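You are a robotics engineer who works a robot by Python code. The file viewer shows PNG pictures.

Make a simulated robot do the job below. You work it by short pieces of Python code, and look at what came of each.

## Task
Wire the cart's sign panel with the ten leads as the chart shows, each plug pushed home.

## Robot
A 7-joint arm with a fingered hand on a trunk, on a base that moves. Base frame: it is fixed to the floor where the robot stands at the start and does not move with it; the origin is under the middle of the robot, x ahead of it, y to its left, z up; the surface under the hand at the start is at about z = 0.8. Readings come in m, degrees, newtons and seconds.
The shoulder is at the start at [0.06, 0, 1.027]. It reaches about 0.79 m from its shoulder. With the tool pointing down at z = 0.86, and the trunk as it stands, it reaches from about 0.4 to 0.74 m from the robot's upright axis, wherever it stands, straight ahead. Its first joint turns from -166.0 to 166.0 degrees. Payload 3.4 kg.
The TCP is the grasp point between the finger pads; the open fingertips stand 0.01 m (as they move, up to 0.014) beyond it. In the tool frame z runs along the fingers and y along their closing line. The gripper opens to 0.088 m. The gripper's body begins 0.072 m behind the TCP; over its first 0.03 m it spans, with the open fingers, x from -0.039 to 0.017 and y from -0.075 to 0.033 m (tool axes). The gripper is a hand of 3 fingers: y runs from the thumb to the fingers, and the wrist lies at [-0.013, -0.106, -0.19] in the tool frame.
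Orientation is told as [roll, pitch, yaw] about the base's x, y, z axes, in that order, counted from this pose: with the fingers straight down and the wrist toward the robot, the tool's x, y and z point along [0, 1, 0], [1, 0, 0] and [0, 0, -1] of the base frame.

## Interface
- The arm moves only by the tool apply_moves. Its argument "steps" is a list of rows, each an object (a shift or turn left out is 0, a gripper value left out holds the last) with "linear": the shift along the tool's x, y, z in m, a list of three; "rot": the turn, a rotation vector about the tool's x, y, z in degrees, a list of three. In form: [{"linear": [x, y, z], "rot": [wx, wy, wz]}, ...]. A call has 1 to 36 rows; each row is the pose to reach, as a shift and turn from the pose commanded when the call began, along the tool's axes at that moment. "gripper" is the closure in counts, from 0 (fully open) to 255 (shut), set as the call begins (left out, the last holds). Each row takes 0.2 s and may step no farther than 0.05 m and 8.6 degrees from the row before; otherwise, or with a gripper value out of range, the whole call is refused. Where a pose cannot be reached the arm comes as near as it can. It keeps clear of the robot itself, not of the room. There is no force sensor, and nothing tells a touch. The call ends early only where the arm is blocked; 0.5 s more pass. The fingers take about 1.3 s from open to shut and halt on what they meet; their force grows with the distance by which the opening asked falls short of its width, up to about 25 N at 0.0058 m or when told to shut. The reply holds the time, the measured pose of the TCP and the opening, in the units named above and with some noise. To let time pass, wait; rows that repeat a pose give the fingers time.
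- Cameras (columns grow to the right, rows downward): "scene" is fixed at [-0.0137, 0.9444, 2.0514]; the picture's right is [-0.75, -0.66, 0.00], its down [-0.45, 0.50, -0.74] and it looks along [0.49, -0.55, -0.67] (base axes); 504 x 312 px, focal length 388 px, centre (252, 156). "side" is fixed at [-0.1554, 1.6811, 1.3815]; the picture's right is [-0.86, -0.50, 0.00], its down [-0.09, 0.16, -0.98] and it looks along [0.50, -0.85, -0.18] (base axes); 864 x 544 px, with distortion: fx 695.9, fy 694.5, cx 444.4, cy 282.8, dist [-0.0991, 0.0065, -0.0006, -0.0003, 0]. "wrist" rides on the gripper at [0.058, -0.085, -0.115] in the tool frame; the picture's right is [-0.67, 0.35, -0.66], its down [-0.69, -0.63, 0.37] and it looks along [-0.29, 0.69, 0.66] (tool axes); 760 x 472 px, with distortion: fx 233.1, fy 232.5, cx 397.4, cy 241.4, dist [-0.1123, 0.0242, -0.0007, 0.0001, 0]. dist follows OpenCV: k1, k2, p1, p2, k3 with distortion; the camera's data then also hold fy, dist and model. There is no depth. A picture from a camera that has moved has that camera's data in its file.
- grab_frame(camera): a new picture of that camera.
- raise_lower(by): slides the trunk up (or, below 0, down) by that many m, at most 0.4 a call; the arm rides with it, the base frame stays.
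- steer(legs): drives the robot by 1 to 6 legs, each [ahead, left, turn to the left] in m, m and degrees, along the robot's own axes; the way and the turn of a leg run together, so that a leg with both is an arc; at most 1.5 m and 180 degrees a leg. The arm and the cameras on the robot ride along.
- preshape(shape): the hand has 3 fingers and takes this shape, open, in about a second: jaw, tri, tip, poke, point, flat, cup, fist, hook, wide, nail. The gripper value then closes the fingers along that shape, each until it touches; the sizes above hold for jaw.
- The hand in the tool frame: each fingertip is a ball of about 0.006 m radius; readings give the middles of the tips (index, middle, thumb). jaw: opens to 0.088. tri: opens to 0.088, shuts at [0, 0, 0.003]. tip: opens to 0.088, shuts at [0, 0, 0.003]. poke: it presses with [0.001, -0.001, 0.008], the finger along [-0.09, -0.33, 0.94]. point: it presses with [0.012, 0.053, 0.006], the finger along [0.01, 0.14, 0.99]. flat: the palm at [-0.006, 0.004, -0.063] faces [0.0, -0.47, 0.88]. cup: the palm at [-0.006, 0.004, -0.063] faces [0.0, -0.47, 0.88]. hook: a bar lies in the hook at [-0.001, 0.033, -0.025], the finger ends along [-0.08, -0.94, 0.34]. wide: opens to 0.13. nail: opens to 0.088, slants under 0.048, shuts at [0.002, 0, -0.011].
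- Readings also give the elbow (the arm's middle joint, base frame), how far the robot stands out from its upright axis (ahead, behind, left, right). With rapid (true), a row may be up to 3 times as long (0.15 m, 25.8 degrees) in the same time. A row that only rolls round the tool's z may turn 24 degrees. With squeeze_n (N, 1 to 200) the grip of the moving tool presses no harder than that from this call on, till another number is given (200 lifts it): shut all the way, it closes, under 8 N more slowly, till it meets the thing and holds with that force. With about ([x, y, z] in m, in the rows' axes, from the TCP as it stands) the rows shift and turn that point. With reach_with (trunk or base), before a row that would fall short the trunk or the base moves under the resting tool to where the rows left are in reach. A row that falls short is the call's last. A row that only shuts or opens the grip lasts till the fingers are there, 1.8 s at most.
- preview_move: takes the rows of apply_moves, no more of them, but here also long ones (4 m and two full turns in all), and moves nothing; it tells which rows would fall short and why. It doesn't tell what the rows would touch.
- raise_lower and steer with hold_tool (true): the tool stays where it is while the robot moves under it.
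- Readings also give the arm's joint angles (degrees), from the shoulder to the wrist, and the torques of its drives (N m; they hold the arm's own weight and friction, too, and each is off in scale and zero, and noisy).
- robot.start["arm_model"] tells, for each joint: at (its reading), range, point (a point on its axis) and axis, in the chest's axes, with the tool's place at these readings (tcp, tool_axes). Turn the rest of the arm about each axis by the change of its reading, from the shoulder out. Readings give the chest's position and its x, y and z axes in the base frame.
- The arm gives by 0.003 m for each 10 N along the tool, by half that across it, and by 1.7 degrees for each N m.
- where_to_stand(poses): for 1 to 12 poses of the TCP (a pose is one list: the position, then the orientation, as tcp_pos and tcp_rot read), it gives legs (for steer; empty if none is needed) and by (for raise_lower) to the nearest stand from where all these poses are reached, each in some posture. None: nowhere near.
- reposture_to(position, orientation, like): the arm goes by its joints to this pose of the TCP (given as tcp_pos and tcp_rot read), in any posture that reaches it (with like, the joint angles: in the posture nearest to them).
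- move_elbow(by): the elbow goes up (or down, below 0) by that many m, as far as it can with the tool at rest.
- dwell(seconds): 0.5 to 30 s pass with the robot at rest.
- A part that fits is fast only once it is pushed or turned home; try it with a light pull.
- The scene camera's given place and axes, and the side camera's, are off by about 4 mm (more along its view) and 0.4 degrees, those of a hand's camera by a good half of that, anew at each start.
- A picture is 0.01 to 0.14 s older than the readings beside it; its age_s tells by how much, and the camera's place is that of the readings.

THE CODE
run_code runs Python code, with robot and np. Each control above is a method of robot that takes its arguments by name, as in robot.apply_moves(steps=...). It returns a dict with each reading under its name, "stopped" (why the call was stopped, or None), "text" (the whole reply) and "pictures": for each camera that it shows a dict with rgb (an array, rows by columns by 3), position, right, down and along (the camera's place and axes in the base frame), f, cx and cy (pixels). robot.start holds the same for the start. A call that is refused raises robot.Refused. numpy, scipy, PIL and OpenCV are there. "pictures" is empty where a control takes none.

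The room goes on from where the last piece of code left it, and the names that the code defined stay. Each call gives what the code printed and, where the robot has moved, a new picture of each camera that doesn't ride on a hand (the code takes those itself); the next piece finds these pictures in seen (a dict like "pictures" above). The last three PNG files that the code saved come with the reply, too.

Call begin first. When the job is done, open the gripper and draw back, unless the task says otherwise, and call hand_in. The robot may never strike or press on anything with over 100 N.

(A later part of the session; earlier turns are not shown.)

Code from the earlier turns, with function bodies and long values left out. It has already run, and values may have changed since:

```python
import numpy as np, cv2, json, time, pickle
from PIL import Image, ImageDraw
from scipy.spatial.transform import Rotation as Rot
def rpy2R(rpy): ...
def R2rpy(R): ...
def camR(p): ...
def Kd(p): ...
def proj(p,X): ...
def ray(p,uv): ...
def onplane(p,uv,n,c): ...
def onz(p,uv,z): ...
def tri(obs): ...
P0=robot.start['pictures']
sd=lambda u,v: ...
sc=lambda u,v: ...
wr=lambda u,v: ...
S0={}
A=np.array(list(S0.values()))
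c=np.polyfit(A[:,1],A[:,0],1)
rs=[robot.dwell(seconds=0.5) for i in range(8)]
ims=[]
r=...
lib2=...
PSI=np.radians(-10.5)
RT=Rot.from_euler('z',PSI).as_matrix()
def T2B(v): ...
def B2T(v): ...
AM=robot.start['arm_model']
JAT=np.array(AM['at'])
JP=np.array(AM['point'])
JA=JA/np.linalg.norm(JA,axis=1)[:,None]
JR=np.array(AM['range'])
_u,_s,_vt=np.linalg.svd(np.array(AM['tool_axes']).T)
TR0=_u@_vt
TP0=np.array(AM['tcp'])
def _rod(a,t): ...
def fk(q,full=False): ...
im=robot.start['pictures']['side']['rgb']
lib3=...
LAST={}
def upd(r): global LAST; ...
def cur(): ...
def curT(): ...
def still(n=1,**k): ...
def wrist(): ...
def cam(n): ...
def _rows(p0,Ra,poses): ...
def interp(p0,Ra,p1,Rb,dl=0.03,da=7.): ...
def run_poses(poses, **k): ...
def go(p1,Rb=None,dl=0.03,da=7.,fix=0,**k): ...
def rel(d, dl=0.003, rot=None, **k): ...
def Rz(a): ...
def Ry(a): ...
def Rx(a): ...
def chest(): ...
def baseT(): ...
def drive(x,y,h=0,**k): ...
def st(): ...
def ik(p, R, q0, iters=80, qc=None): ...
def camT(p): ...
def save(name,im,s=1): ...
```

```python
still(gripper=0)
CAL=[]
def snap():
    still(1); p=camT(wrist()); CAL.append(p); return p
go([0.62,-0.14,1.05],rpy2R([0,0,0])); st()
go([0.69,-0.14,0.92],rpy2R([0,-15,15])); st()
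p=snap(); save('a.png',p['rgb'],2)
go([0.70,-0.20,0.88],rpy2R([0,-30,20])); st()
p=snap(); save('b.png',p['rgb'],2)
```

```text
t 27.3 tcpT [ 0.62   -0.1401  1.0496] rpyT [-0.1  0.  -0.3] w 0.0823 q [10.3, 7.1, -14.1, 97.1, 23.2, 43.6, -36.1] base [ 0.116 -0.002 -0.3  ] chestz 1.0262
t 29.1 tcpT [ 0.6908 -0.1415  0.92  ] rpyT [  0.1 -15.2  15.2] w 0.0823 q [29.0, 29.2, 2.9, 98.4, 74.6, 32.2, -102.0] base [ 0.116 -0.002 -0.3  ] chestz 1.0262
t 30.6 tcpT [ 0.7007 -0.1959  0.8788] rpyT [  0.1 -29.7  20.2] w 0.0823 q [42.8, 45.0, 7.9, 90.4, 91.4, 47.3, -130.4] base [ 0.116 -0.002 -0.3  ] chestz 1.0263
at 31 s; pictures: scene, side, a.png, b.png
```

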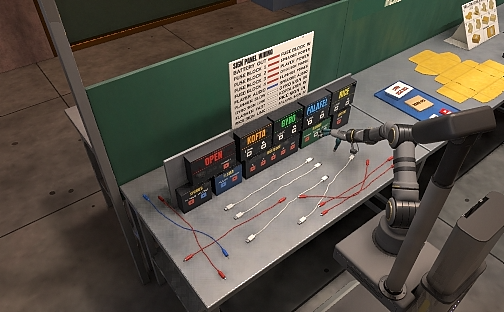

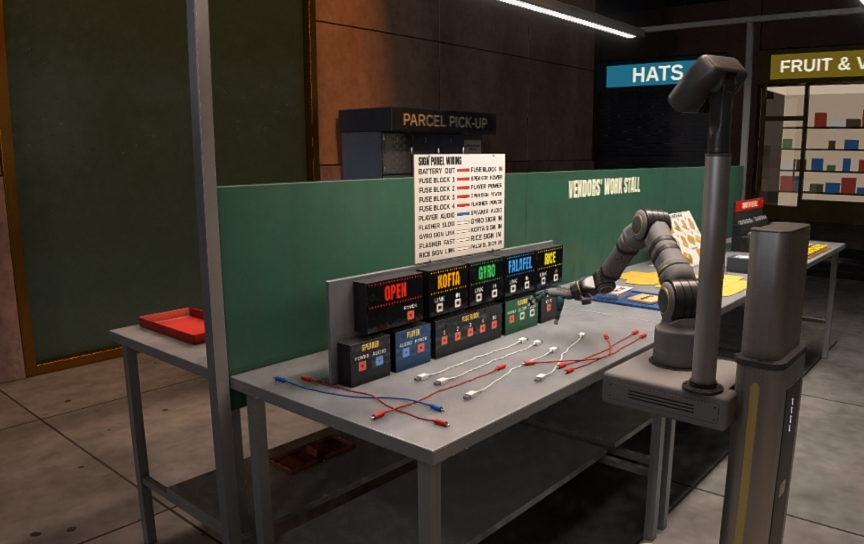

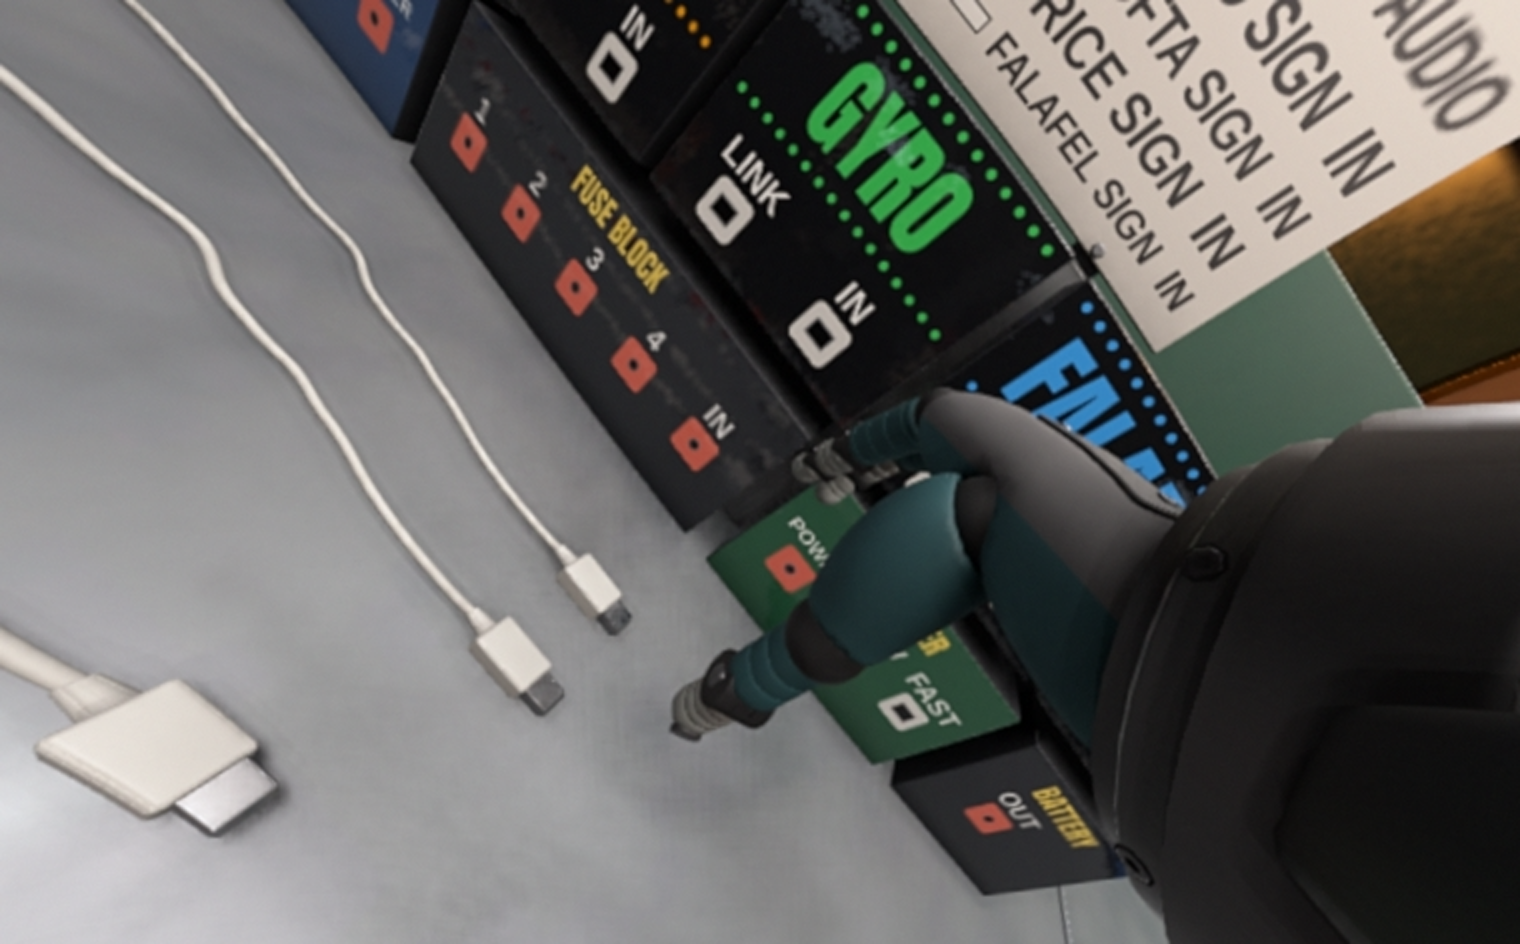

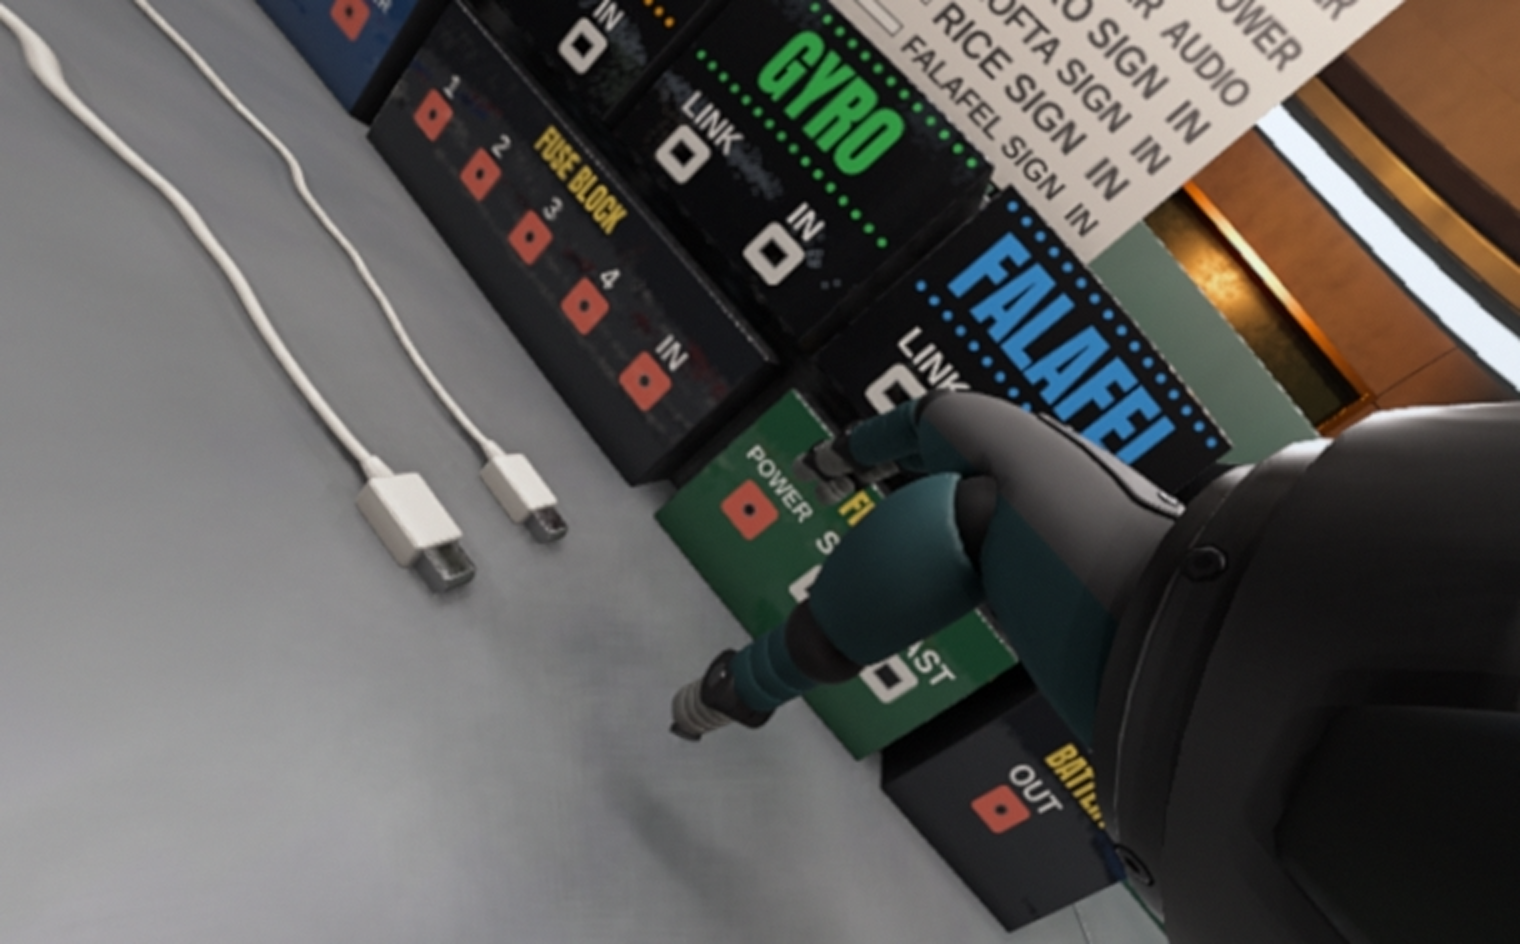

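```python
lib4=r'''
def rect(p,o,ex,ey,W,H,res):
    # picture of the plane o+u*ex+v*ey, centred on o
    u=(np.arange(W)-(W-1)/2)*res; v=(np.arange(H)-(H-1)/2)*res
    U,V=np.meshgrid(u,v)
    X=np.array(o,float)+U.reshape(-1,1)*np.array(ex,float)+V.reshape(-1,1)*np.array(ey,float)
    uv=proj(p,X).astype(np.float32)
    c=(X-np.array(p['position']))@camR(p).T
    uv[(c[:,0]**2+c[:,1]**2)>(2.45*c[:,2])**2]=-999
    return cv2.remap(p['rgb'],uv[:,0].reshape(H,W),uv[:,1].reshape(H,W),cv2.INTER_CUBIC)
def panelview(p,x,y,z,W=400,H=400,res=0.00025): return rect(p,[x,y,z],[0,-1,0],[0,0,-1],W,H,res)
def topview(p,x,y,z,W=400,H=400,res=0.00025): return rect(p,[x,y,z],[0,-1,0],[-1,0,0],W,H,res)
def grid(im,res,step=0.01,col=(0,255,255),c=None):
    im=im.copy(); H,W=im.shape[:2]; ov=im.copy(); n=step/res
    for k in range(-200,201):
        x=int(round((W-1)/2+k*n)); y=int(round((H-1)/2+k*n))
        if 0<=x<W: cv2.line(ov,(x,0),(x,H),(255,255,0) if k==0 else col,1)
        if 0<=y<H: cv2.line(ov,(0,y),(W,y),(255,255,0) if k==0 else col,1)
    return cv2.addWeighted(im,0.7,ov,0.3,0)
'''
open('lib4.py','w').write(lib4); exec(lib4)
st()
save('a.png',np.vstack([grid(panelview(p,0.7935,-0.12,0.905,1600,600,0.00025),0.00025) for p in CAL]))
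save('b.png',np.vstack([grid(topview(p,0.68,-0.1,0.82,1200,600,0.00025),0.00025) for p in CAL]))
```

```text
t 30.8 tcpT [ 0.7007 -0.1961  0.8787] rpyT [  0.1 -29.7  20.1] w 0.0823 q [42.8, 45.0, 7.9, 90.4, 91.4, 47.3, -130.4] base [ 0.116 -0.002 -0.3  ] chestz 1.0262
at 31 s; pictures: a.png, b.png
```

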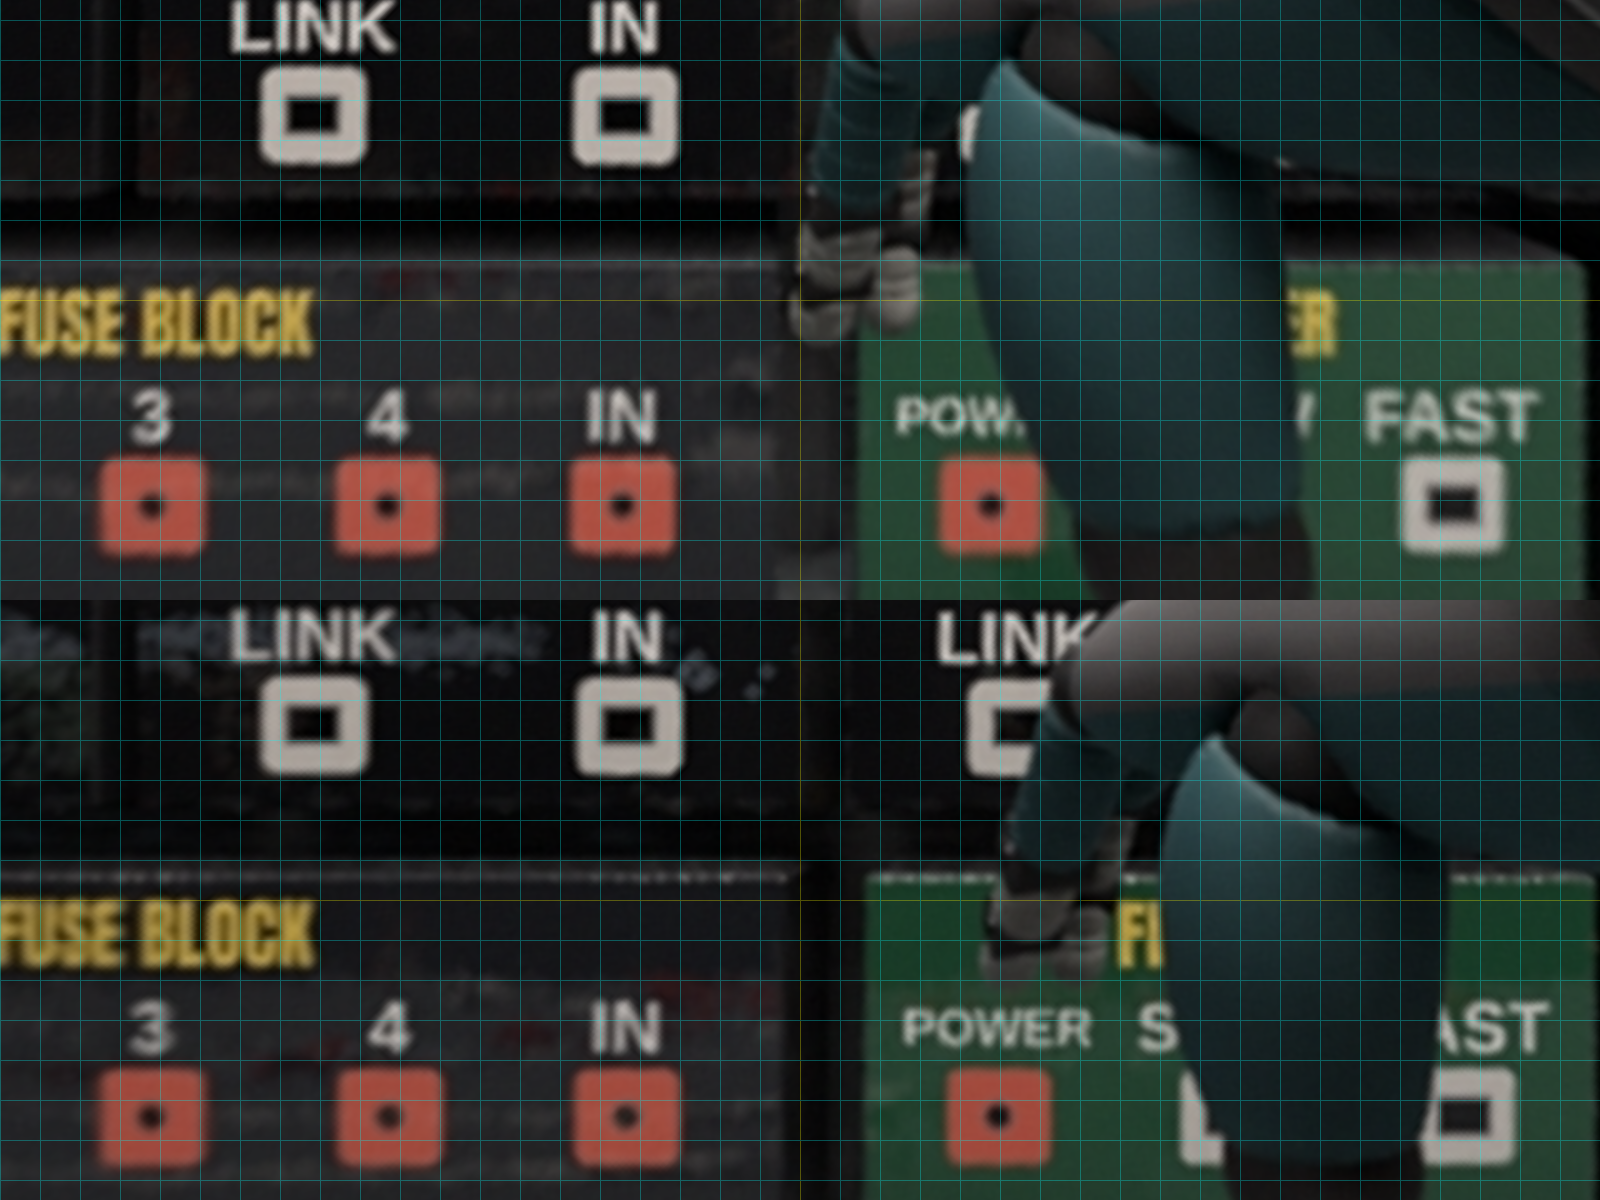

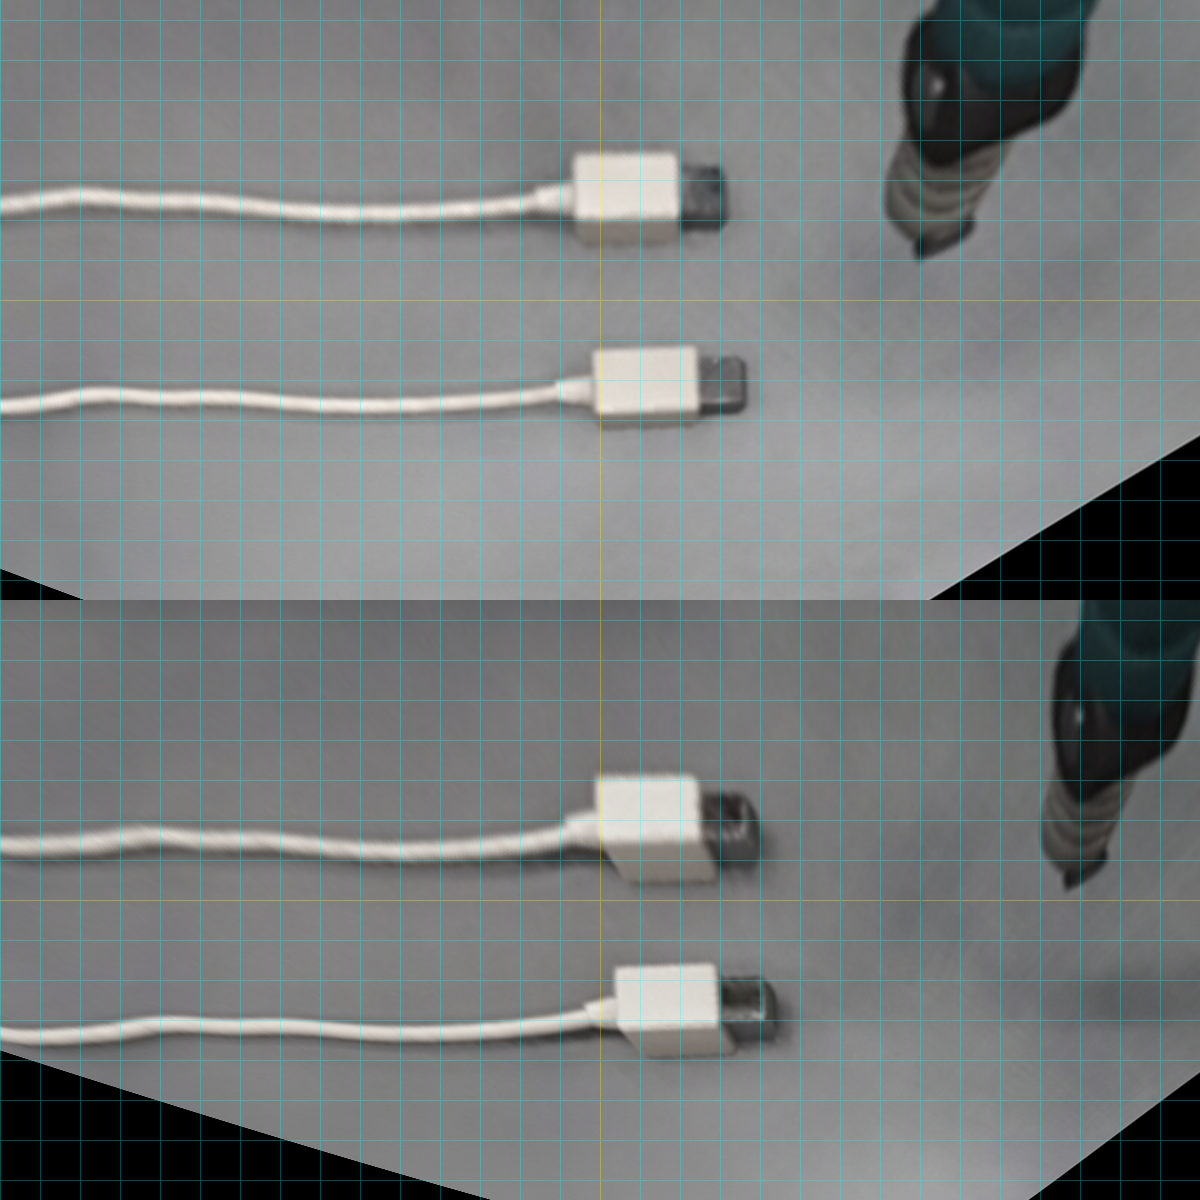

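```python
def toolR(th,yaw=0,cfg='B',roll=0):
    t=np.radians(th); z=np.array([np.sin(t),0,-np.cos(t)]); x=np.array([np.cos(t),0,np.sin(t)])
    if cfg=='A': x=-x
    return Rz(yaw)@Rx(roll)@np.array([x,np.cross(z,x),z]).T
print(fk(LAST['joint angles']), chest()[1].T@(cur()[0]-chest()[0]))
for cfg in 'AB':
  for th in [25,45]:
    for cz in [1.026,1.11]:
      for dy in [-0.3,-0.15,0,0.15,0.3]:
        p=np.array([0.775-0.116,dy,0.853-cz])
        q,e=ik(p,toolR(th,0,cfg),[0,45,0,70,0,40,0],qc=1)
        print(cfg,th,cz,dy,q.round(0),round(e,4))
```

```text
(array([ 0.5917, -0.193 , -0.147 ]), array([[-0.3499,  0.8134,  0.4647],
       [ 0.9368,  0.3034,  0.1743],
       [ 0.0008,  0.4964, -0.8681]])) [ 0.5905 -0.1916 -0.1476]
A 25 1.026 -0.3 [  40.   87.   44.    7.   -3.   84. -134.] 0.0682
A 25 1.026 -0.15 [  34.   82.   47.   20.   -3.   77. -125.] 0.0103
A 25 1.026 0 [  35.   71.   55.   54.  -10.   54. -110.] 0.0001
A 25 1.026 0.15 [ 20.  68.  52.  59. -12.  41. -96.] 0.0
A 25 1.026 0.3 [ -7.  75.  43.  36. -12.  42. -83.] 0.0001
A 25 1.11 -0.3 [  41.   94.   49.   10.   -8.   76. -139.] 0.0704
A 25 1.11 -0.15 [  35.   89.   46.   23.   -3.   69. -130.] 0.0151
A 25 1.11 0 [  34.   82.   55.   50.  -14.   49. -115.] 0.0001
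A 25 1.11 0.15 [  19.   80.   53.   56.  -17.   36. -100.] 0.0001
A 25 1.11 0.3 [-10.  85.  38.  30.  -4.  38. -92.] 0.0002
A 45 1.026 -0.3 [  44.   93.   77.    6.  -22.   79. -149.] 0.0376
A 45 1.026 -0.15 [  58.   87.   78.   55.  -27.   53. -132.] 0.0001
A 45 1.026 0 [  54.   80.   74.   79.  -34.   31. -112.] 0.0001
A 45 1.026 0.15 [ 35.  72.  65.  82. -43.  15. -87.] 0.0001
A 45 1.026 0.3 [  5.  67.  49.  68. -44.  10. -66.] 0.0
A 45 1.11 -0.3 [  43.  101.   87.    6.  -31.   74. -156.] 0.0455
A 45 1.11 -0.15 [  54.   96.   76.   48.  -27.   51. -140.] 0.0002
A 45 1.11 0 [  52.   91.   71.   74.  -37.   27. -120.] 0.0001
A 45 1.11 0.15 [ 33.  85.  63.  78. -52.  11. -88.] 0.0001
A 45 1.11 0.3 [  3.  79.  48.  63. -56.   4. -61.] 0.0001
B 25 1.026 -0.3 [  1.  70. -46.  53.  16.  34.  80.] 0.0
B 25 1.026 -0.15 [-25.  66. -54.  70.  15.  36.  93.] 0.0
B 25 1.026 0 [-42.  70. -58.  66.  13.  48. 109.] 0.0
B 25 1.026 0.15 [-41.  81. -56.  32.  12.  73. 124.] 0.0003
B 25 1.026 0.3 [-47.  82. -44.  21.   2.  79. 135.] 0.0548
B 25 1.11 -0.3 [  2.  82. -47.  48.  20.  29.  84.] 0.0001
B 25 1.11 -0.15 [-24.  79. -55.  66.  22.  31.  96.] 0.0
B 25 1.11 0 [-40.  82. -58.  62.  19.  44. 113.] 0.0001
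B 25 1.11 0.15 [-36.  91. -51.  22.   8.  71. 131.] 0.001
B 25 1.11 0.3 [-48.  90. -46.  23.   6.  72. 140.] 0.0601
B 45 1.026 -0.3 [ -4.  65. -44.  74.  51.   4.  55.] 0.0
B 45 1.026 -0.15 [-37.  72. -64.  88.  50.  11.  81.] 0.0001
B 45 1.026 0 [-58.  82. -74.  84.  39.  28. 110.] 0.0001
B 45 1.026 0.15 [-63.  88. -78.  62.  30.  50. 131.] 0.0001
B 45 1.026 0.3 [-52.  92. -76.  19.  22.  74. 149.] 0.0275
B 45 1.11 -0.3 [  3.  73. -33.  68.  64.  -6.  40.] 0.0001
B 45 1.11 -0.15 [-35.  85. -61.  82.  60.   7.  80.] 0.0001
B 45 1.11 0 [-55.  93. -70.  79.  39.  25. 120.] 0.0002
B 45 1.11 0.15 [-59.  98. -75.  55.  29.  48. 141.] 0.0003
B 45 1.11 0.3 [-47. 103. -87.  10.  31.  73. 156.] 0.0378
at 31 s; pictures: none, as the robot has not moved
```

```python
poses=[([0.68,-0.14,0.95],rpy2R([0,-15,0])),([0.66,-0.05,0.95],rpy2R([0,-10,-20])),
([0.70,-0.10,0.93],toolR(45,35,'B')),([0.70,-0.10,0.90],toolR(45,0,'B')),([0.73,-0.10,0.88],toolR(45,0,'B')),([0.73,-0.2,0.88],toolR(45,0,'B')),
([0.73,-0.2,0.96],toolR(55,0,'B')),([0.73,-0.05,0.96],toolR(55,0,'B')),([0.73,0.03,0.88],toolR(45,0,'B')),([0.68,0.0,0.93],toolR(35,20,'B')),
([0.68,0.0,0.95],rpy2R([0,-20,-10])),([0.69,0.05,0.93],rpy2R([0,-20,25])),([0.70,0.1,0.92],rpy2R([-10,-10,50])),([0.70,0.05,0.90],toolR(30,0,'A')),([0.70,0.15,0.96],toolR(40,0,'A')),([0.68,0.1,0.97],rpy2R([0,-20,20]))]
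for P,R in poses:
    r=go(P,R); a=curT()[0]-P; 
    p=snap(); print('err',a,curT()[0]-P, end=' '); st()
    if r.get('stopped'): break
save('a.png',np.vstack([np.hstack([cv2.resize(p['rgb'],(456,283),interpolation=cv2.INTER_AREA) for p in (CAL[2:]+CAL*8)[i*4:i*4+4]]) for i in range(4)]))
```

```text
err [-0.0001  0.0005  0.    ] [-0.0001  0.0006  0.    ] t 32.5 tcpT [ 0.6799 -0.1394  0.95  ] rpyT [  0.1 -15.1  -0.2] w 0.0823 q [27.6, 19.0, 5.7, 107.5, 76.1, 16.9, -91.0] base [ 0.116 -0.003 -0.3  ] chestz 1.0262
err [-0.0027 -0.0025 -0.001 ] [-0.0026 -0.0022 -0.0014] t 34.8 tcpT [ 0.6574 -0.0522  0.9486] rpyT [  0.3 -10.2 -19.9] w 0.0823 q [-53.9, 22.0, -63.2, 115.4, 30.6, 9.5, -7.8] base [ 0.116 -0.002 -0.3  ] chestz 1.0259
err [0.0012 0.     0.0028] [ 0.0005 -0.0005  0.003 ] t 37.5 tcpT [ 0.7005 -0.1005  0.933 ] rpyT [ 44.8  -0.2 -55.1] w 0.0823 q [46.3, 24.9, 35.7, 115.3, 29.7, -14.0, 17.1] base [ 0.116 -0.003 -0.3  ] chestz 1.0259
err [ 0.0002 -0.001  -0.0019] [ 0.0003 -0.0009 -0.0019] t 39.3 tcpT [ 0.7003 -0.1009  0.8981] rpyT [ 44.6   0.1 -90.2] w 0.0822 q [18.6, 31.5, 23.1, 109.4, 79.9, -46.7, 4.1] base [ 0.116 -0.002 -0.3  ] chestz 1.0259
err [0.0022 0.0018 0.0015] [0.0017 0.002  0.0014] t 40.6 tcpT [ 0.7317 -0.098   0.8814] rpyT [ 45.3   0.  -89.7] w 0.0822 q [16.6, 38.9, 21.9, 101.4, 78.1, -47.3, 3.6] base [ 0.116 -0.002 -0.3  ] chestz 1.0259
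err [ 0.0002 -0.0026  0.0005] [ 0.0002 -0.0029  0.0006] t 42.2 tcpT [ 0.7302 -0.2029  0.8806] rpyT [ 45.3   0.1 -90.3] w 0.0822 q [25.5, 39.6, 16.1, 98.8, 71.5, -35.6, 2.7] base [ 0.116 -0.002 -0.3  ] chestz 1.0259
err [-0.0023  0.0012 -0.0003] [-0.0023  0.0022  0.0001] t 43.7 tcpT [ 0.7277 -0.1978  0.9601] rpyT [ 54.6  -0.3 -89.9] w 0.0822 q [27.1, 28.7, 17.1, 104.1, 67.0, -33.6, 10.8] base [ 0.116 -0.003 -0.3  ] chestz 1.0259
err [-0.0002  0.0008 -0.0005] [-0.0001  0.0009 -0.0006] t 45.5 tcpT [ 0.7299 -0.0491  0.9594] rpyT [ 55.1   0.1 -89.8] w 0.0822 q [13.6, 29.4, 26.2, 105.8, 78.8, -52.8, 10.1] base [ 0.116 -0.003 -0.3  ] chestz 1.0266
err [ 0.0015 -0.0016  0.0012] [ 0.0015 -0.0015  0.001 ] t 47.1 tcpT [0.7315 0.0285 0.881 ] rpyT [ 45.1  -0.1 -90.2] w 0.0822 q [3.4, 44.3, 28.0, 94.6, 86.4, -62.6, 3.2] base [ 0.116 -0.003 -0.3  ] chestz 1.0266
err [-0.0002 -0.     -0.0007] [-0.0002 -0.0001 -0.0005] t 48.7 tcpT [ 0.6798 -0.0001  0.9295] rpyT [ 35.1   0.  -69.9] w 0.0822 q [19.0, 21.3, 32.1, 114.4, 92.3, -39.6, -21.0] base [ 0.116 -0.002 -0.3  ] chestz 1.0266
err [-0.001   0.0016 -0.0014] [-0.0011  0.0015 -0.0013] t 51.5 tcpT [0.6789 0.0015 0.9487] rpyT [  0.  -19.7 -10. ] w 0.0822 q [21.2, 14.2, 26.5, 118.8, 61.4, -17.7, -57.6] base [ 0.116 -0.002 -0.3  ] chestz 1.0266
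err [ 0.0008 -0.0014  0.0005] [ 0.0009 -0.0014  0.0005] t 53.6 tcpT [0.6909 0.0486 0.9305] rpyT [ -0.2 -20.1  25. ] w 0.0822 q [56.1, 37.9, 62.4, 111.2, 2.2, -0.6, -42.8] base [ 0.116 -0.002 -0.3  ] chestz 1.0266
err [-0.0001 -0.0002  0.0005] [-0.0001 -0.0001  0.0005] t 55.3 tcpT [0.6999 0.0999 0.9205] rpyT [-10.  -10.3  50. ] w 0.0822 q [40.2, 40.8, 54.8, 97.4, -2.7, 17.3, -55.4] base [ 0.116 -0.002 -0.3  ] chestz 1.0259
err [0.0006 0.0005 0.0004] [0.0006 0.0005 0.0002] t 57.6 tcpT [0.7006 0.0505 0.9002] rpyT [-29.8   0.   89.9] w 0.0822 q [52.0, 58.6, 68.5, 90.2, -18.5, 36.1, -98.1] base [ 0.116 -0.002 -0.3  ] chestz 1.0259
err [0.0016 0.0018 0.0009] [0.0017 0.0019 0.001 ] t 59.3 tcpT [0.7017 0.1519 0.961 ] rpyT [-39.6   0.   89.9] w 0.0822 q [44.0, 46.6, 69.9, 97.5, -18.5, 21.1, -88.1] base [ 0.116 -0.003 -0.3  ] chestz 1.0259
err [-0.0027 -0.0026 -0.001 ] [-0.0026 -0.0024 -0.0008] t 62.4 tcpT [0.6774 0.0976 0.9692] rpyT [ -0.3 -20.6  20.4] w 0.0822 q [46.1, 21.8, 57.8, 114.9, 19.5, -3.3, -40.8] base [ 0.116 -0.003 -0.3  ] chestz 1.0259
at 62 s; pictures: scene, side, a.png
```

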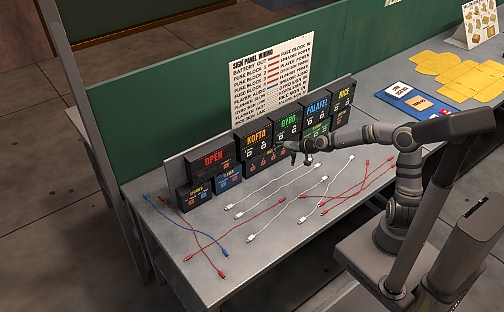

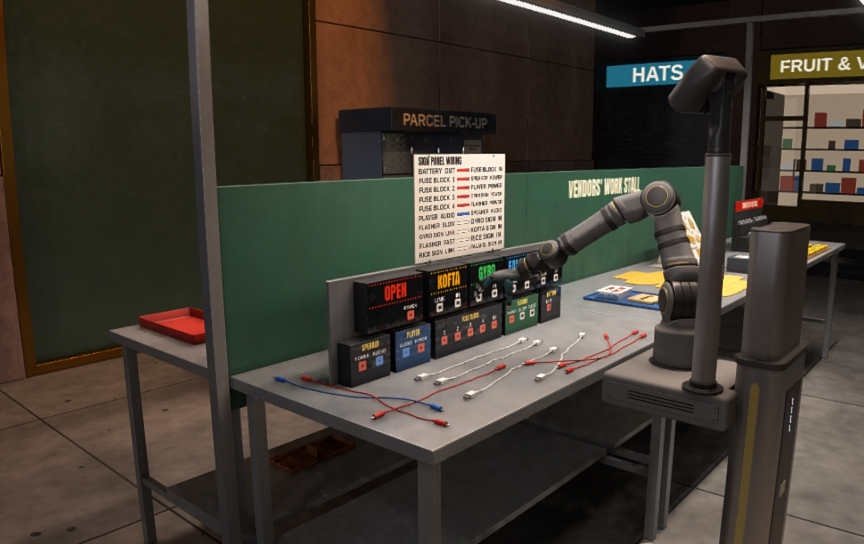

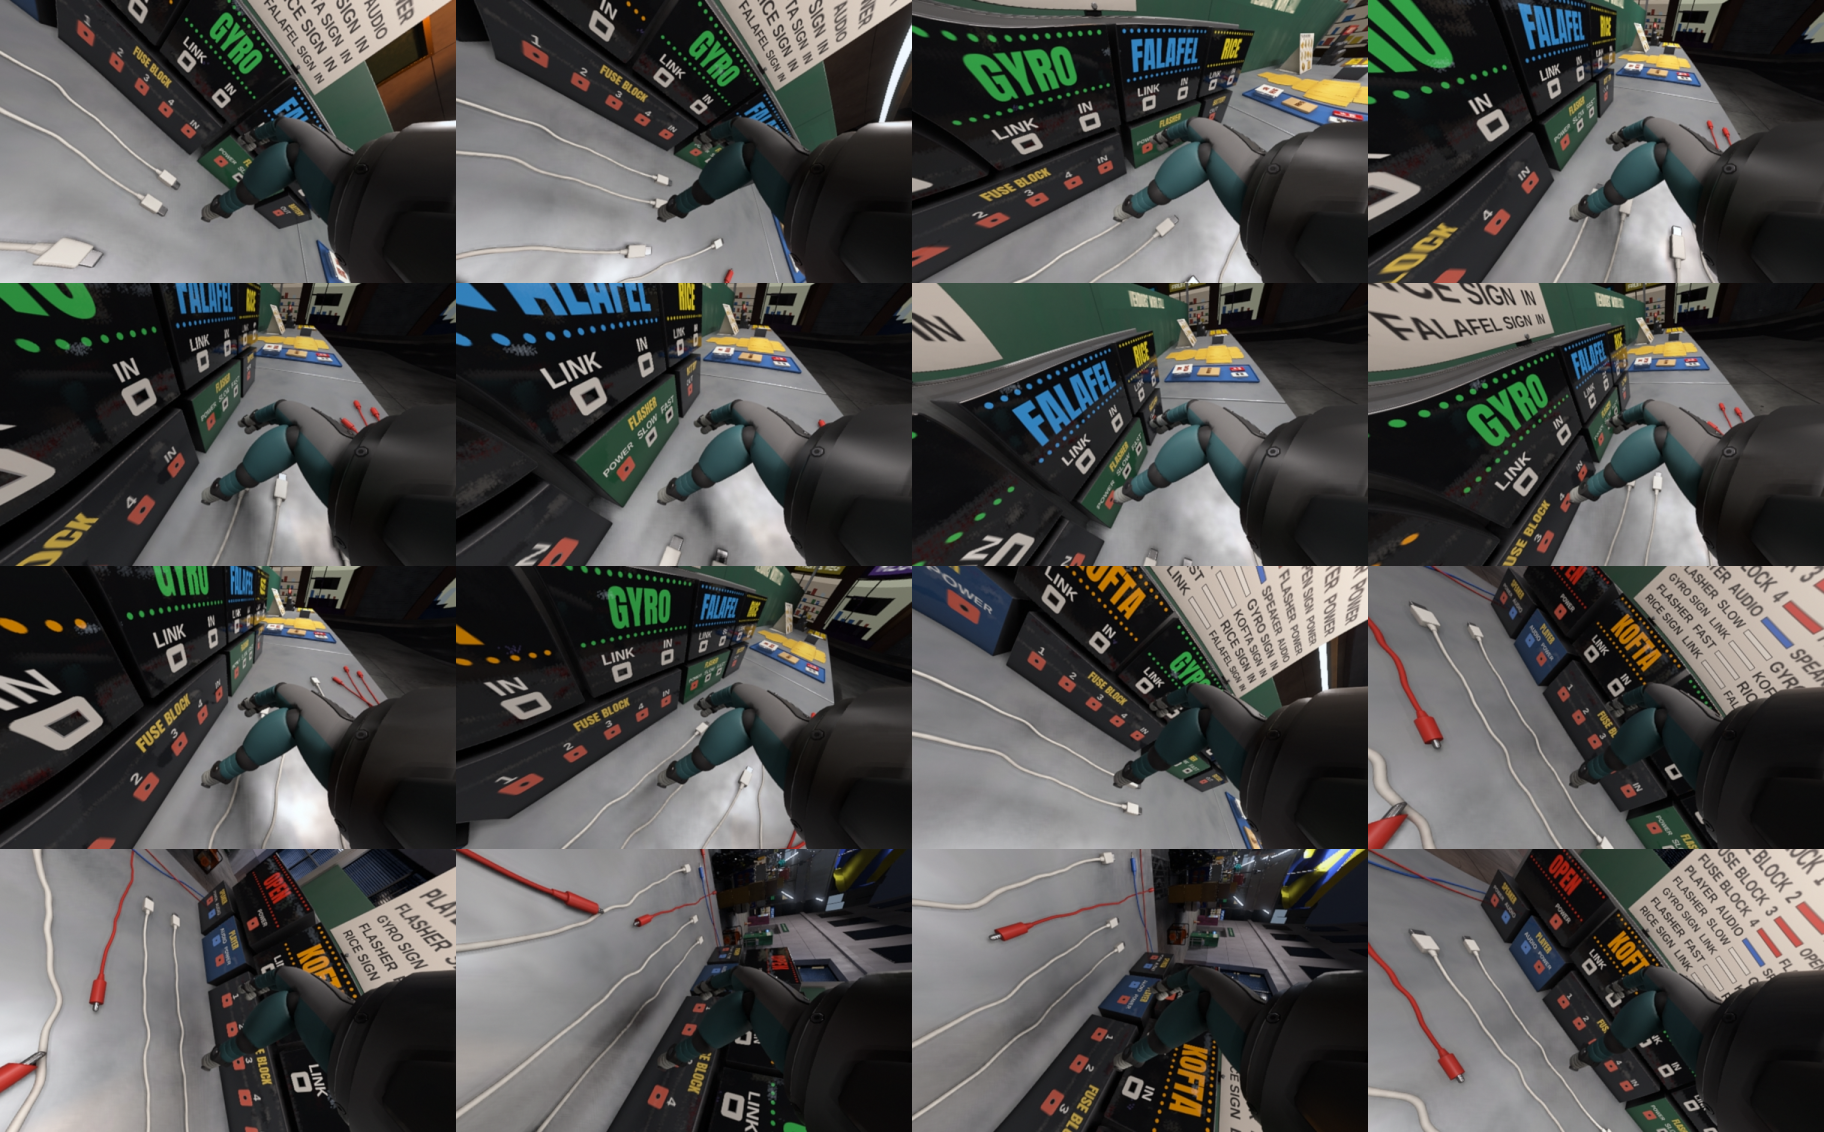

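```python
lib5=r'''
from scipy.optimize import least_squares
KIND={k:'r' for k in 'spkP plP open f1 f2 f3 f4 fin flP bat'.split()}
KIND.update({k:'b' for k in ['spkA','plA']}); KIND.update({k:'w' for k in 'flS flF kL kI gL gI faL faI rL rI'.split()})
def feat(im,kind):
    f=im.astype(np.float32)
    if kind=='r': return np.clip(f[...,0]-0.5*(f[...,1]+f[...,2]),0,None)
    if kind=='b': return f[...,1]
    return f.min(2)
def patch_tpl(kind,res,pw=0.0262,ph=0.0244,sig=0.0007):
    W=int(0.034/res)|1; H=int(0.028/res)|1
    u=(np.arange(W)-(W-1)/2)*res; v=(np.arange(H)-(H-1)/2)*res; U,V=np.meshgrid(u,v); r=0.004
    qx=np.abs(U)-(pw/2-r); qy=np.abs(V)-(ph/2-r)
    d=np.hypot(np.maximum(qx,0),np.maximum(qy,0))+np.minimum(np.maximum(qx,qy),0)-r
    if kind=='w': h=np.maximum(np.abs(U)-0.0066,np.abs(V)-0.0046)
    else: h=np.hypot(U,V)-(0.0032 if kind=='r' else 0.0022)
    d=np.maximum(d,-h)
    return (1/(1+np.exp(np.clip(d/sig*1.7,-30,30)))).astype(np.float32)
def find_patch(p,X,kind,sr=0.012,res=0.0004):
    uv=proj(p,X)
    if not(12<uv[0]<p['rgb'].shape[1]-12 and 12<uv[1]<p['rgb'].shape[0]-12): return None
    T=patch_tpl(kind,res); n=int(sr/res)
    im=panelview(p,X[0],X[1],X[2],T.shape[1]+2*n,T.shape[0]+2*n,res)
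    m=cv2.matchTemplate(feat(im,kind),T,cv2.TM_CCOEFF_NORMED)
    j,i=np.unravel_index(m.argmax(),m.shape)
    if i in(0,2*n) or j in(0,2*n): return None
    di=0.5*(m[j,i-1]-m[j,i+1])/(m[j,i-1]-2*m[j,i]+m[j,i+1]); dj=0.5*(m[j-1,i]-m[j+1,i])/(m[j-1,i]-2*m[j,i]+m[j+1,i])
    Y=np.array([X[0],X[1]-(i+di-n)*res,X[2]-(j+dj-n)*res])
    return proj(p,Y),float(m[j,i]),Y
def adj(p,he):
    # he: shift (3) and turn (3, rad) in the camera's own axes
    q=dict(p); M=camR(p); q['position']=np.array(p['position'])+M.T@he[:3]
    M2=(M.T@Rot.from_rotvec(he[3:6]).as_matrix()).T
    q['right'],q['down'],q['along']=M2
    return q
'''
open('lib5.py','w').write(lib5); exec(lib5)
SK={k:np.array([0.7935,B2T(v)[1]-0.005,0.8535 if v[2]<0.9 else 0.951]) for k,v in S0.items()}
def detect_all(CAL,he,sr=0.012,thr=0.88):
    OB=[]
    for i,p in enumerate(CAL):
        q=adj(p,he)
        for k,X in SK.items():
            if np.linalg.norm(X-q['position'])>0.42: continue
            f=find_patch(q,X,KIND[k],sr)
            if f and f[1]>thr: OB.append((i,k,f[0],f[1]))
    return OB
OB=detect_all(CAL,np.zeros(6))
from collections import Counter
print(len(OB),Counter(o[1] for o in OB))
def ba(OB,CAL,perview=None):
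    ks=sorted({o[1] for o in OB}); n=len(CAL)
    def f(x):
        he=x[:6]; X={k:x[6+3*j:9+3*j] for j,k in enumerate(ks)}
        pv=x[6+3*len(ks):].reshape(-1,6) if perview else None
        qs=[adj(p,he) for p in CAL]
        if perview: qs=[adj(q,pv[i]) for i,q in enumerate(qs)]
        r=[proj(qs[i],X[k])-uv for i,k,uv,s in OB]
        r=np.concatenate(r)
        pr=[he[:3]/0.003*0.2,he[3:]/0.005*0.2,[(X[k][0]-SK[k][0])/0.01*0.2 for k in ks]]
        if perview: pr+=[(pv/np.array([perview[0]]*3+[perview[1]]*3)).ravel()*0.2]
        return np.concatenate([r]+pr)
    x0=np.concatenate([np.zeros(6)]+[SK[k] for k in ks]+([np.zeros(6*n)] if perview else []))
    s=least_squares(f,x0,loss='soft_l1',f_scale=0.5,x_scale=0.001)
    return s.x[:6],{k:s.x[6+3*j:9+3*j] for j,k in enumerate(ks)},s.fun[:2*len(OB)].reshape(-1,2),s.x[6+3*len(ks):].reshape(-1,6)
he,X,res,_=ba(OB,CAL)
print(he[:3],np.degrees(he[3:]),'rms',res.std())
for k in X: print(k,X[k])
for i in range(len(CAL)):
    rr=np.array([res[j] for j,o in enumerate(OB) if o[0]==i])
    if len(rr): print(i,len(rr),rr.mean(0).round(2),rr.std(0).round(2))
```

```text
117 Counter({'f2': 13, 'f4': 12, 'f3': 11, 'fin': 11, 'f1': 10, 'gL': 10, 'gI': 10, 'kI': 8, 'flP': 6, 'faL': 5, 'plP': 5, 'plA': 4, 'kL': 3, 'open': 3, 'bat': 2, 'faI': 2, 'flF': 1, 'flS': 1})
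[ 0.0003  0.0014 -0.    ] [-0.149   0.5033  0.0893] rms 0.4961533598164019
bat [ 0.8019 -0.3981  0.8483]
f1 [0.8018 0.1637 0.8493]
f2 [0.8005 0.1029 0.8501]
f3 [0.8006 0.0428 0.8501]
f4 [ 0.8007 -0.0175  0.8497]
faI [ 0.7998 -0.2558  0.9511]
faL [ 0.8004 -0.1772  0.9498]
fin [ 0.801  -0.0776  0.8497]
flF [ 0.7935 -0.287   0.8545]
flP [ 0.8019 -0.1728  0.8491]
flS [ 0.7935 -0.2208  0.8588]
gI [ 0.8005 -0.0778  0.9498]
gL [0.8002 0.0022 0.95  ]
kI [0.8002 0.1027 0.9502]
kL [0.8028 0.1831 0.9495]
open [0.8022 0.3043 0.9504]
plA [0.8007 0.3234 0.8505]
plP [0.7987 0.2605 0.8517]
0 11 [-0.27 -0.12] [0.19 0.21]
1 9 [0.53 0.07] [0.14 0.09]
2 8 [-1.37 -0.05] [0.4  0.29]
3 9 [0.65 0.41] [0.15 0.16]
4 8 [0.52 0.17] [0.35 0.23]
5 6 [-0.36 -0.27] [0.23 0.42]
6 3 [-0.13  0.72] [0.06 0.04]
8 2 [0.32 0.06] [0.21 0.09]
9 4 [-0.7  -0.28] [0.22 0.16]
10 3 [0.07 0.07] [0.21 0.3 ]
11 8 [ 0.13 -0.16] [0.18 0.34]
12 9 [-0.14 -0.83] [0.34 0.32]
13 10 [-0.33  0.27] [0.17 0.28]
14 7 [ 0.25 -0.05] [0.1  0.34]
15 4 [0.05 0.06] [0.22 0.24]
16 6 [ 0.02 -0.01] [0.18 0.56]
17 10 [0.13 0.22] [0.17 0.36]
at 62 s; pictures: none, as the robot has not moved
```

```python
for k in SK:
    SK[k][0]=0.8005; SK[k][2]=0.85 if SK[k][2]<0.9 else 0.95
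    if k in X and k not in('flS','flF'): SK[k][1]=X[k][1]
SK['flS'][1]=-0.233; SK['flF'][1]=-0.293; SK['faI'][1]=-0.2575; SK['rL'][1]=-0.3575; SK['rI'][1]=-0.4375; SK['spkA'][1]=0.423; SK['spkP'][1]=0.483
OB=detect_all(CAL,he,0.008,0.87); print(len(OB))
he,X,res,pv=ba(OB,CAL,(0.0007,0.002))
print(he[:3],np.degrees(he[3:]),'rms',res.std())
for k in X: print(k,X[k],sum(o[1]==k for o in OB))
for i,p in enumerate(CAL):
    q=adj(adj(p,he),pv[i]); P=B2T(p['st']['tcp_pos']); q0=adj(p,he)
    Pn=q['position']+camR(q).T@camR(q0)@(P-q0['position'])
    print(i,(pv[i,:3]*1000).round(1),np.degrees(pv[i,3:]).round(2),'tcp err mm',((Pn-P)*1000).round(1))
```

```text
150
[0.0002 0.0015 0.0003] [-0.1608  0.4574 -0.0361] rms 0.046181867481262066
bat [ 0.8026 -0.3982  0.849 ] 2
f1 [0.8006 0.163  0.8493] 10
f2 [0.8007 0.1029 0.8493] 13
f3 [0.8009 0.0428 0.8494] 11
f4 [ 0.8011 -0.0173  0.8494] 13
faI [ 0.8023 -0.2586  0.949 ] 7
faL [ 0.8017 -0.178   0.9493] 9
fin [ 0.8014 -0.0776  0.8493] 13
flF [ 0.8026 -0.2933  0.8488] 5
flP [ 0.8019 -0.1728  0.8492] 11
flS [ 0.8021 -0.233   0.8491] 5
gI [ 0.8011 -0.0777  0.9494] 11
gL [0.8007 0.0024 0.9496] 11
kI [0.8005 0.1025 0.9496] 8
kL [0.8009 0.1829 0.9495] 3
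open [0.8002 0.3029 0.9496] 3
plA [0.7995 0.3223 0.8499] 4
plP [0.8001 0.2627 0.8496] 5
rI [ 0.8036 -0.4405  0.9486] 2
rL [ 0.8031 -0.3597  0.9488] 4
0 [-0.1 -0.2 -0.1] [ 0.01  0.03 -0.04] tcp err mm [0.  0.2 0.2]
1 [ 0.5 -0.1  0.2] [-0.    0.08 -0.01] tcp err mm [ 0.4 -0.4  0.6]
2 [-0.3  0.2 -0.7] [ 0.05 -0.09 -0.01] tcp err mm [-0.7  0.5 -0.2]
3 [0.6 0.3 0.1] [ 0.03  0.05 -0.  ] tcp err mm [-0.1 -0.7  0.4]
4 [0.2 0.  0.6] [-0.01  0.05  0.05] tcp err mm [ 0.1 -0.5 -0.4]
5 [-0.  -0.6 -0.5] [-0.09 -0.03  0.07] tcp err mm [0.1 0.2 0.7]
6 [-0.3  0.4 -0.1] [-0.04  0.02  0.02] tcp err mm [ 0.1  0.5 -0.3]
7 [ 0.4  0.6 -0.4] [-0.    0.01 -0.08] tcp err mm [-0.7  0.5 -0.2]
8 [ 0.2 -0.4  0.2] [0.02 0.02 0.04] tcp err mm [-0.1 -0.5  0.2]
9 [-0.6 -0.2 -0.3] [0.01 0.   0.03] tcp err mm [0.5 0.3 0.5]
10 [ 0.4 -0.1 -0.2] [-0.1   0.04  0.04] tcp err mm [-0.5  0.1  0. ]
11 [-0.4 -0.3  0.8] [ 0.01  0.04 -0.02] tcp err mm [ 0.7 -0.4 -0.4]
12 [ 0.2 -0.4 -0.8] [ 0.11  0.01 -0.02] tcp err mm [-0.2  0.6  0.8]
13 [-0.1  0.5 -0.7] [ 0.   -0.07 -0.02] tcp err mm [-0.9 -0.3 -0.2]
14 [0.1 0.  0.6] [ 0.   -0.03 -0.03] tcp err mm [ 0.5  0.2 -0.2]
15 [-0.3  0.1  0.4] [-0.01  0.03  0.04] tcp err mm [ 0.3  0.1 -0.4]
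16 [-0.6 -0.3  0.8] [-0.04 -0.05  0.02] tcp err mm [ 0.3  0.4 -0.9]
17 [0.1 0.5 0.2] [ 0.02 -0.05 -0.08] tcp err mm [ 0.1 -0.4 -0.4]
at 62 s; pictures: none, as the robot has not moved
```

```python
old=RT.copy(); PSI=np.radians(-10.25); RT=Rot.from_euler('z',PSI).as_matrix()
M=RT.T@old
for p in CAL:
    for k in('position','right','down','along'): p[k]=M@p[k]
for k in SK: SK[k]=M@(X[k] if k in X else SK[k])
for k in SK: print(k,SK[k])
HE=he.copy()
CQ=[adj(adj(p,he),pv[i]) for i,p in enumerate(CAL)]
save('a.png',np.vstack([grid(panelview(CQ[i],0.801,0.05,0.83,1600,300,0.00025),0.00025) for i in [1,3,12,13]]))
print(CQ[13]['position'],CQ[14]['position'],CQ[15]['position'],CQ[16]['position'])
save('b.png',np.vstack([np.hstack([grid(topview(CQ[i],0.61,0.06,0.808,600,400,0.00025),0.00025) for i in ii]) for ii in [(13,14,15),(16,17,12)]]))
save('c.png',np.hstack([CQ[i]['rgb'][60:360,0:380] for i in [13,15]]),2.5)
```

```text
spkP [0.8026 0.4795 0.85  ]
spkA [0.8023 0.4195 0.85  ]
plA [0.8009 0.3188 0.8499]
plP [0.8012 0.2592 0.8496]
open [0.8015 0.2994 0.9496]
f1 [0.8013 0.1595 0.8493]
f2 [0.8012 0.0994 0.8493]
f3 [0.8011 0.0393 0.8494]
f4 [ 0.801  -0.0208  0.8494]
fin [ 0.8011 -0.0811  0.8493]
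flP [ 0.8011 -0.1763  0.8492]
flS [ 0.8011 -0.2365  0.8491]
flF [ 0.8013 -0.2968  0.8488]
bat [ 0.8009 -0.4017  0.849 ]
kL [0.8016 0.1794 0.9495]
kI [0.8009 0.099  0.9496]
gL [ 0.8007 -0.0011  0.9496]
gI [ 0.8007 -0.0812  0.9494]
faL [ 0.8009 -0.1815  0.9493]
faI [ 0.8012 -0.2621  0.949 ]
rL [ 0.8015 -0.3632  0.9488]
rI [ 0.8017 -0.444   0.9486]
[0.5598 0.048  1.0089] [0.577  0.0675 1.0061] [ 0.5954 -0.0386  0.9709] [0.5842 0.0628 1.0114]
at 62 s; pictures: a.png, b.png, c.png
```

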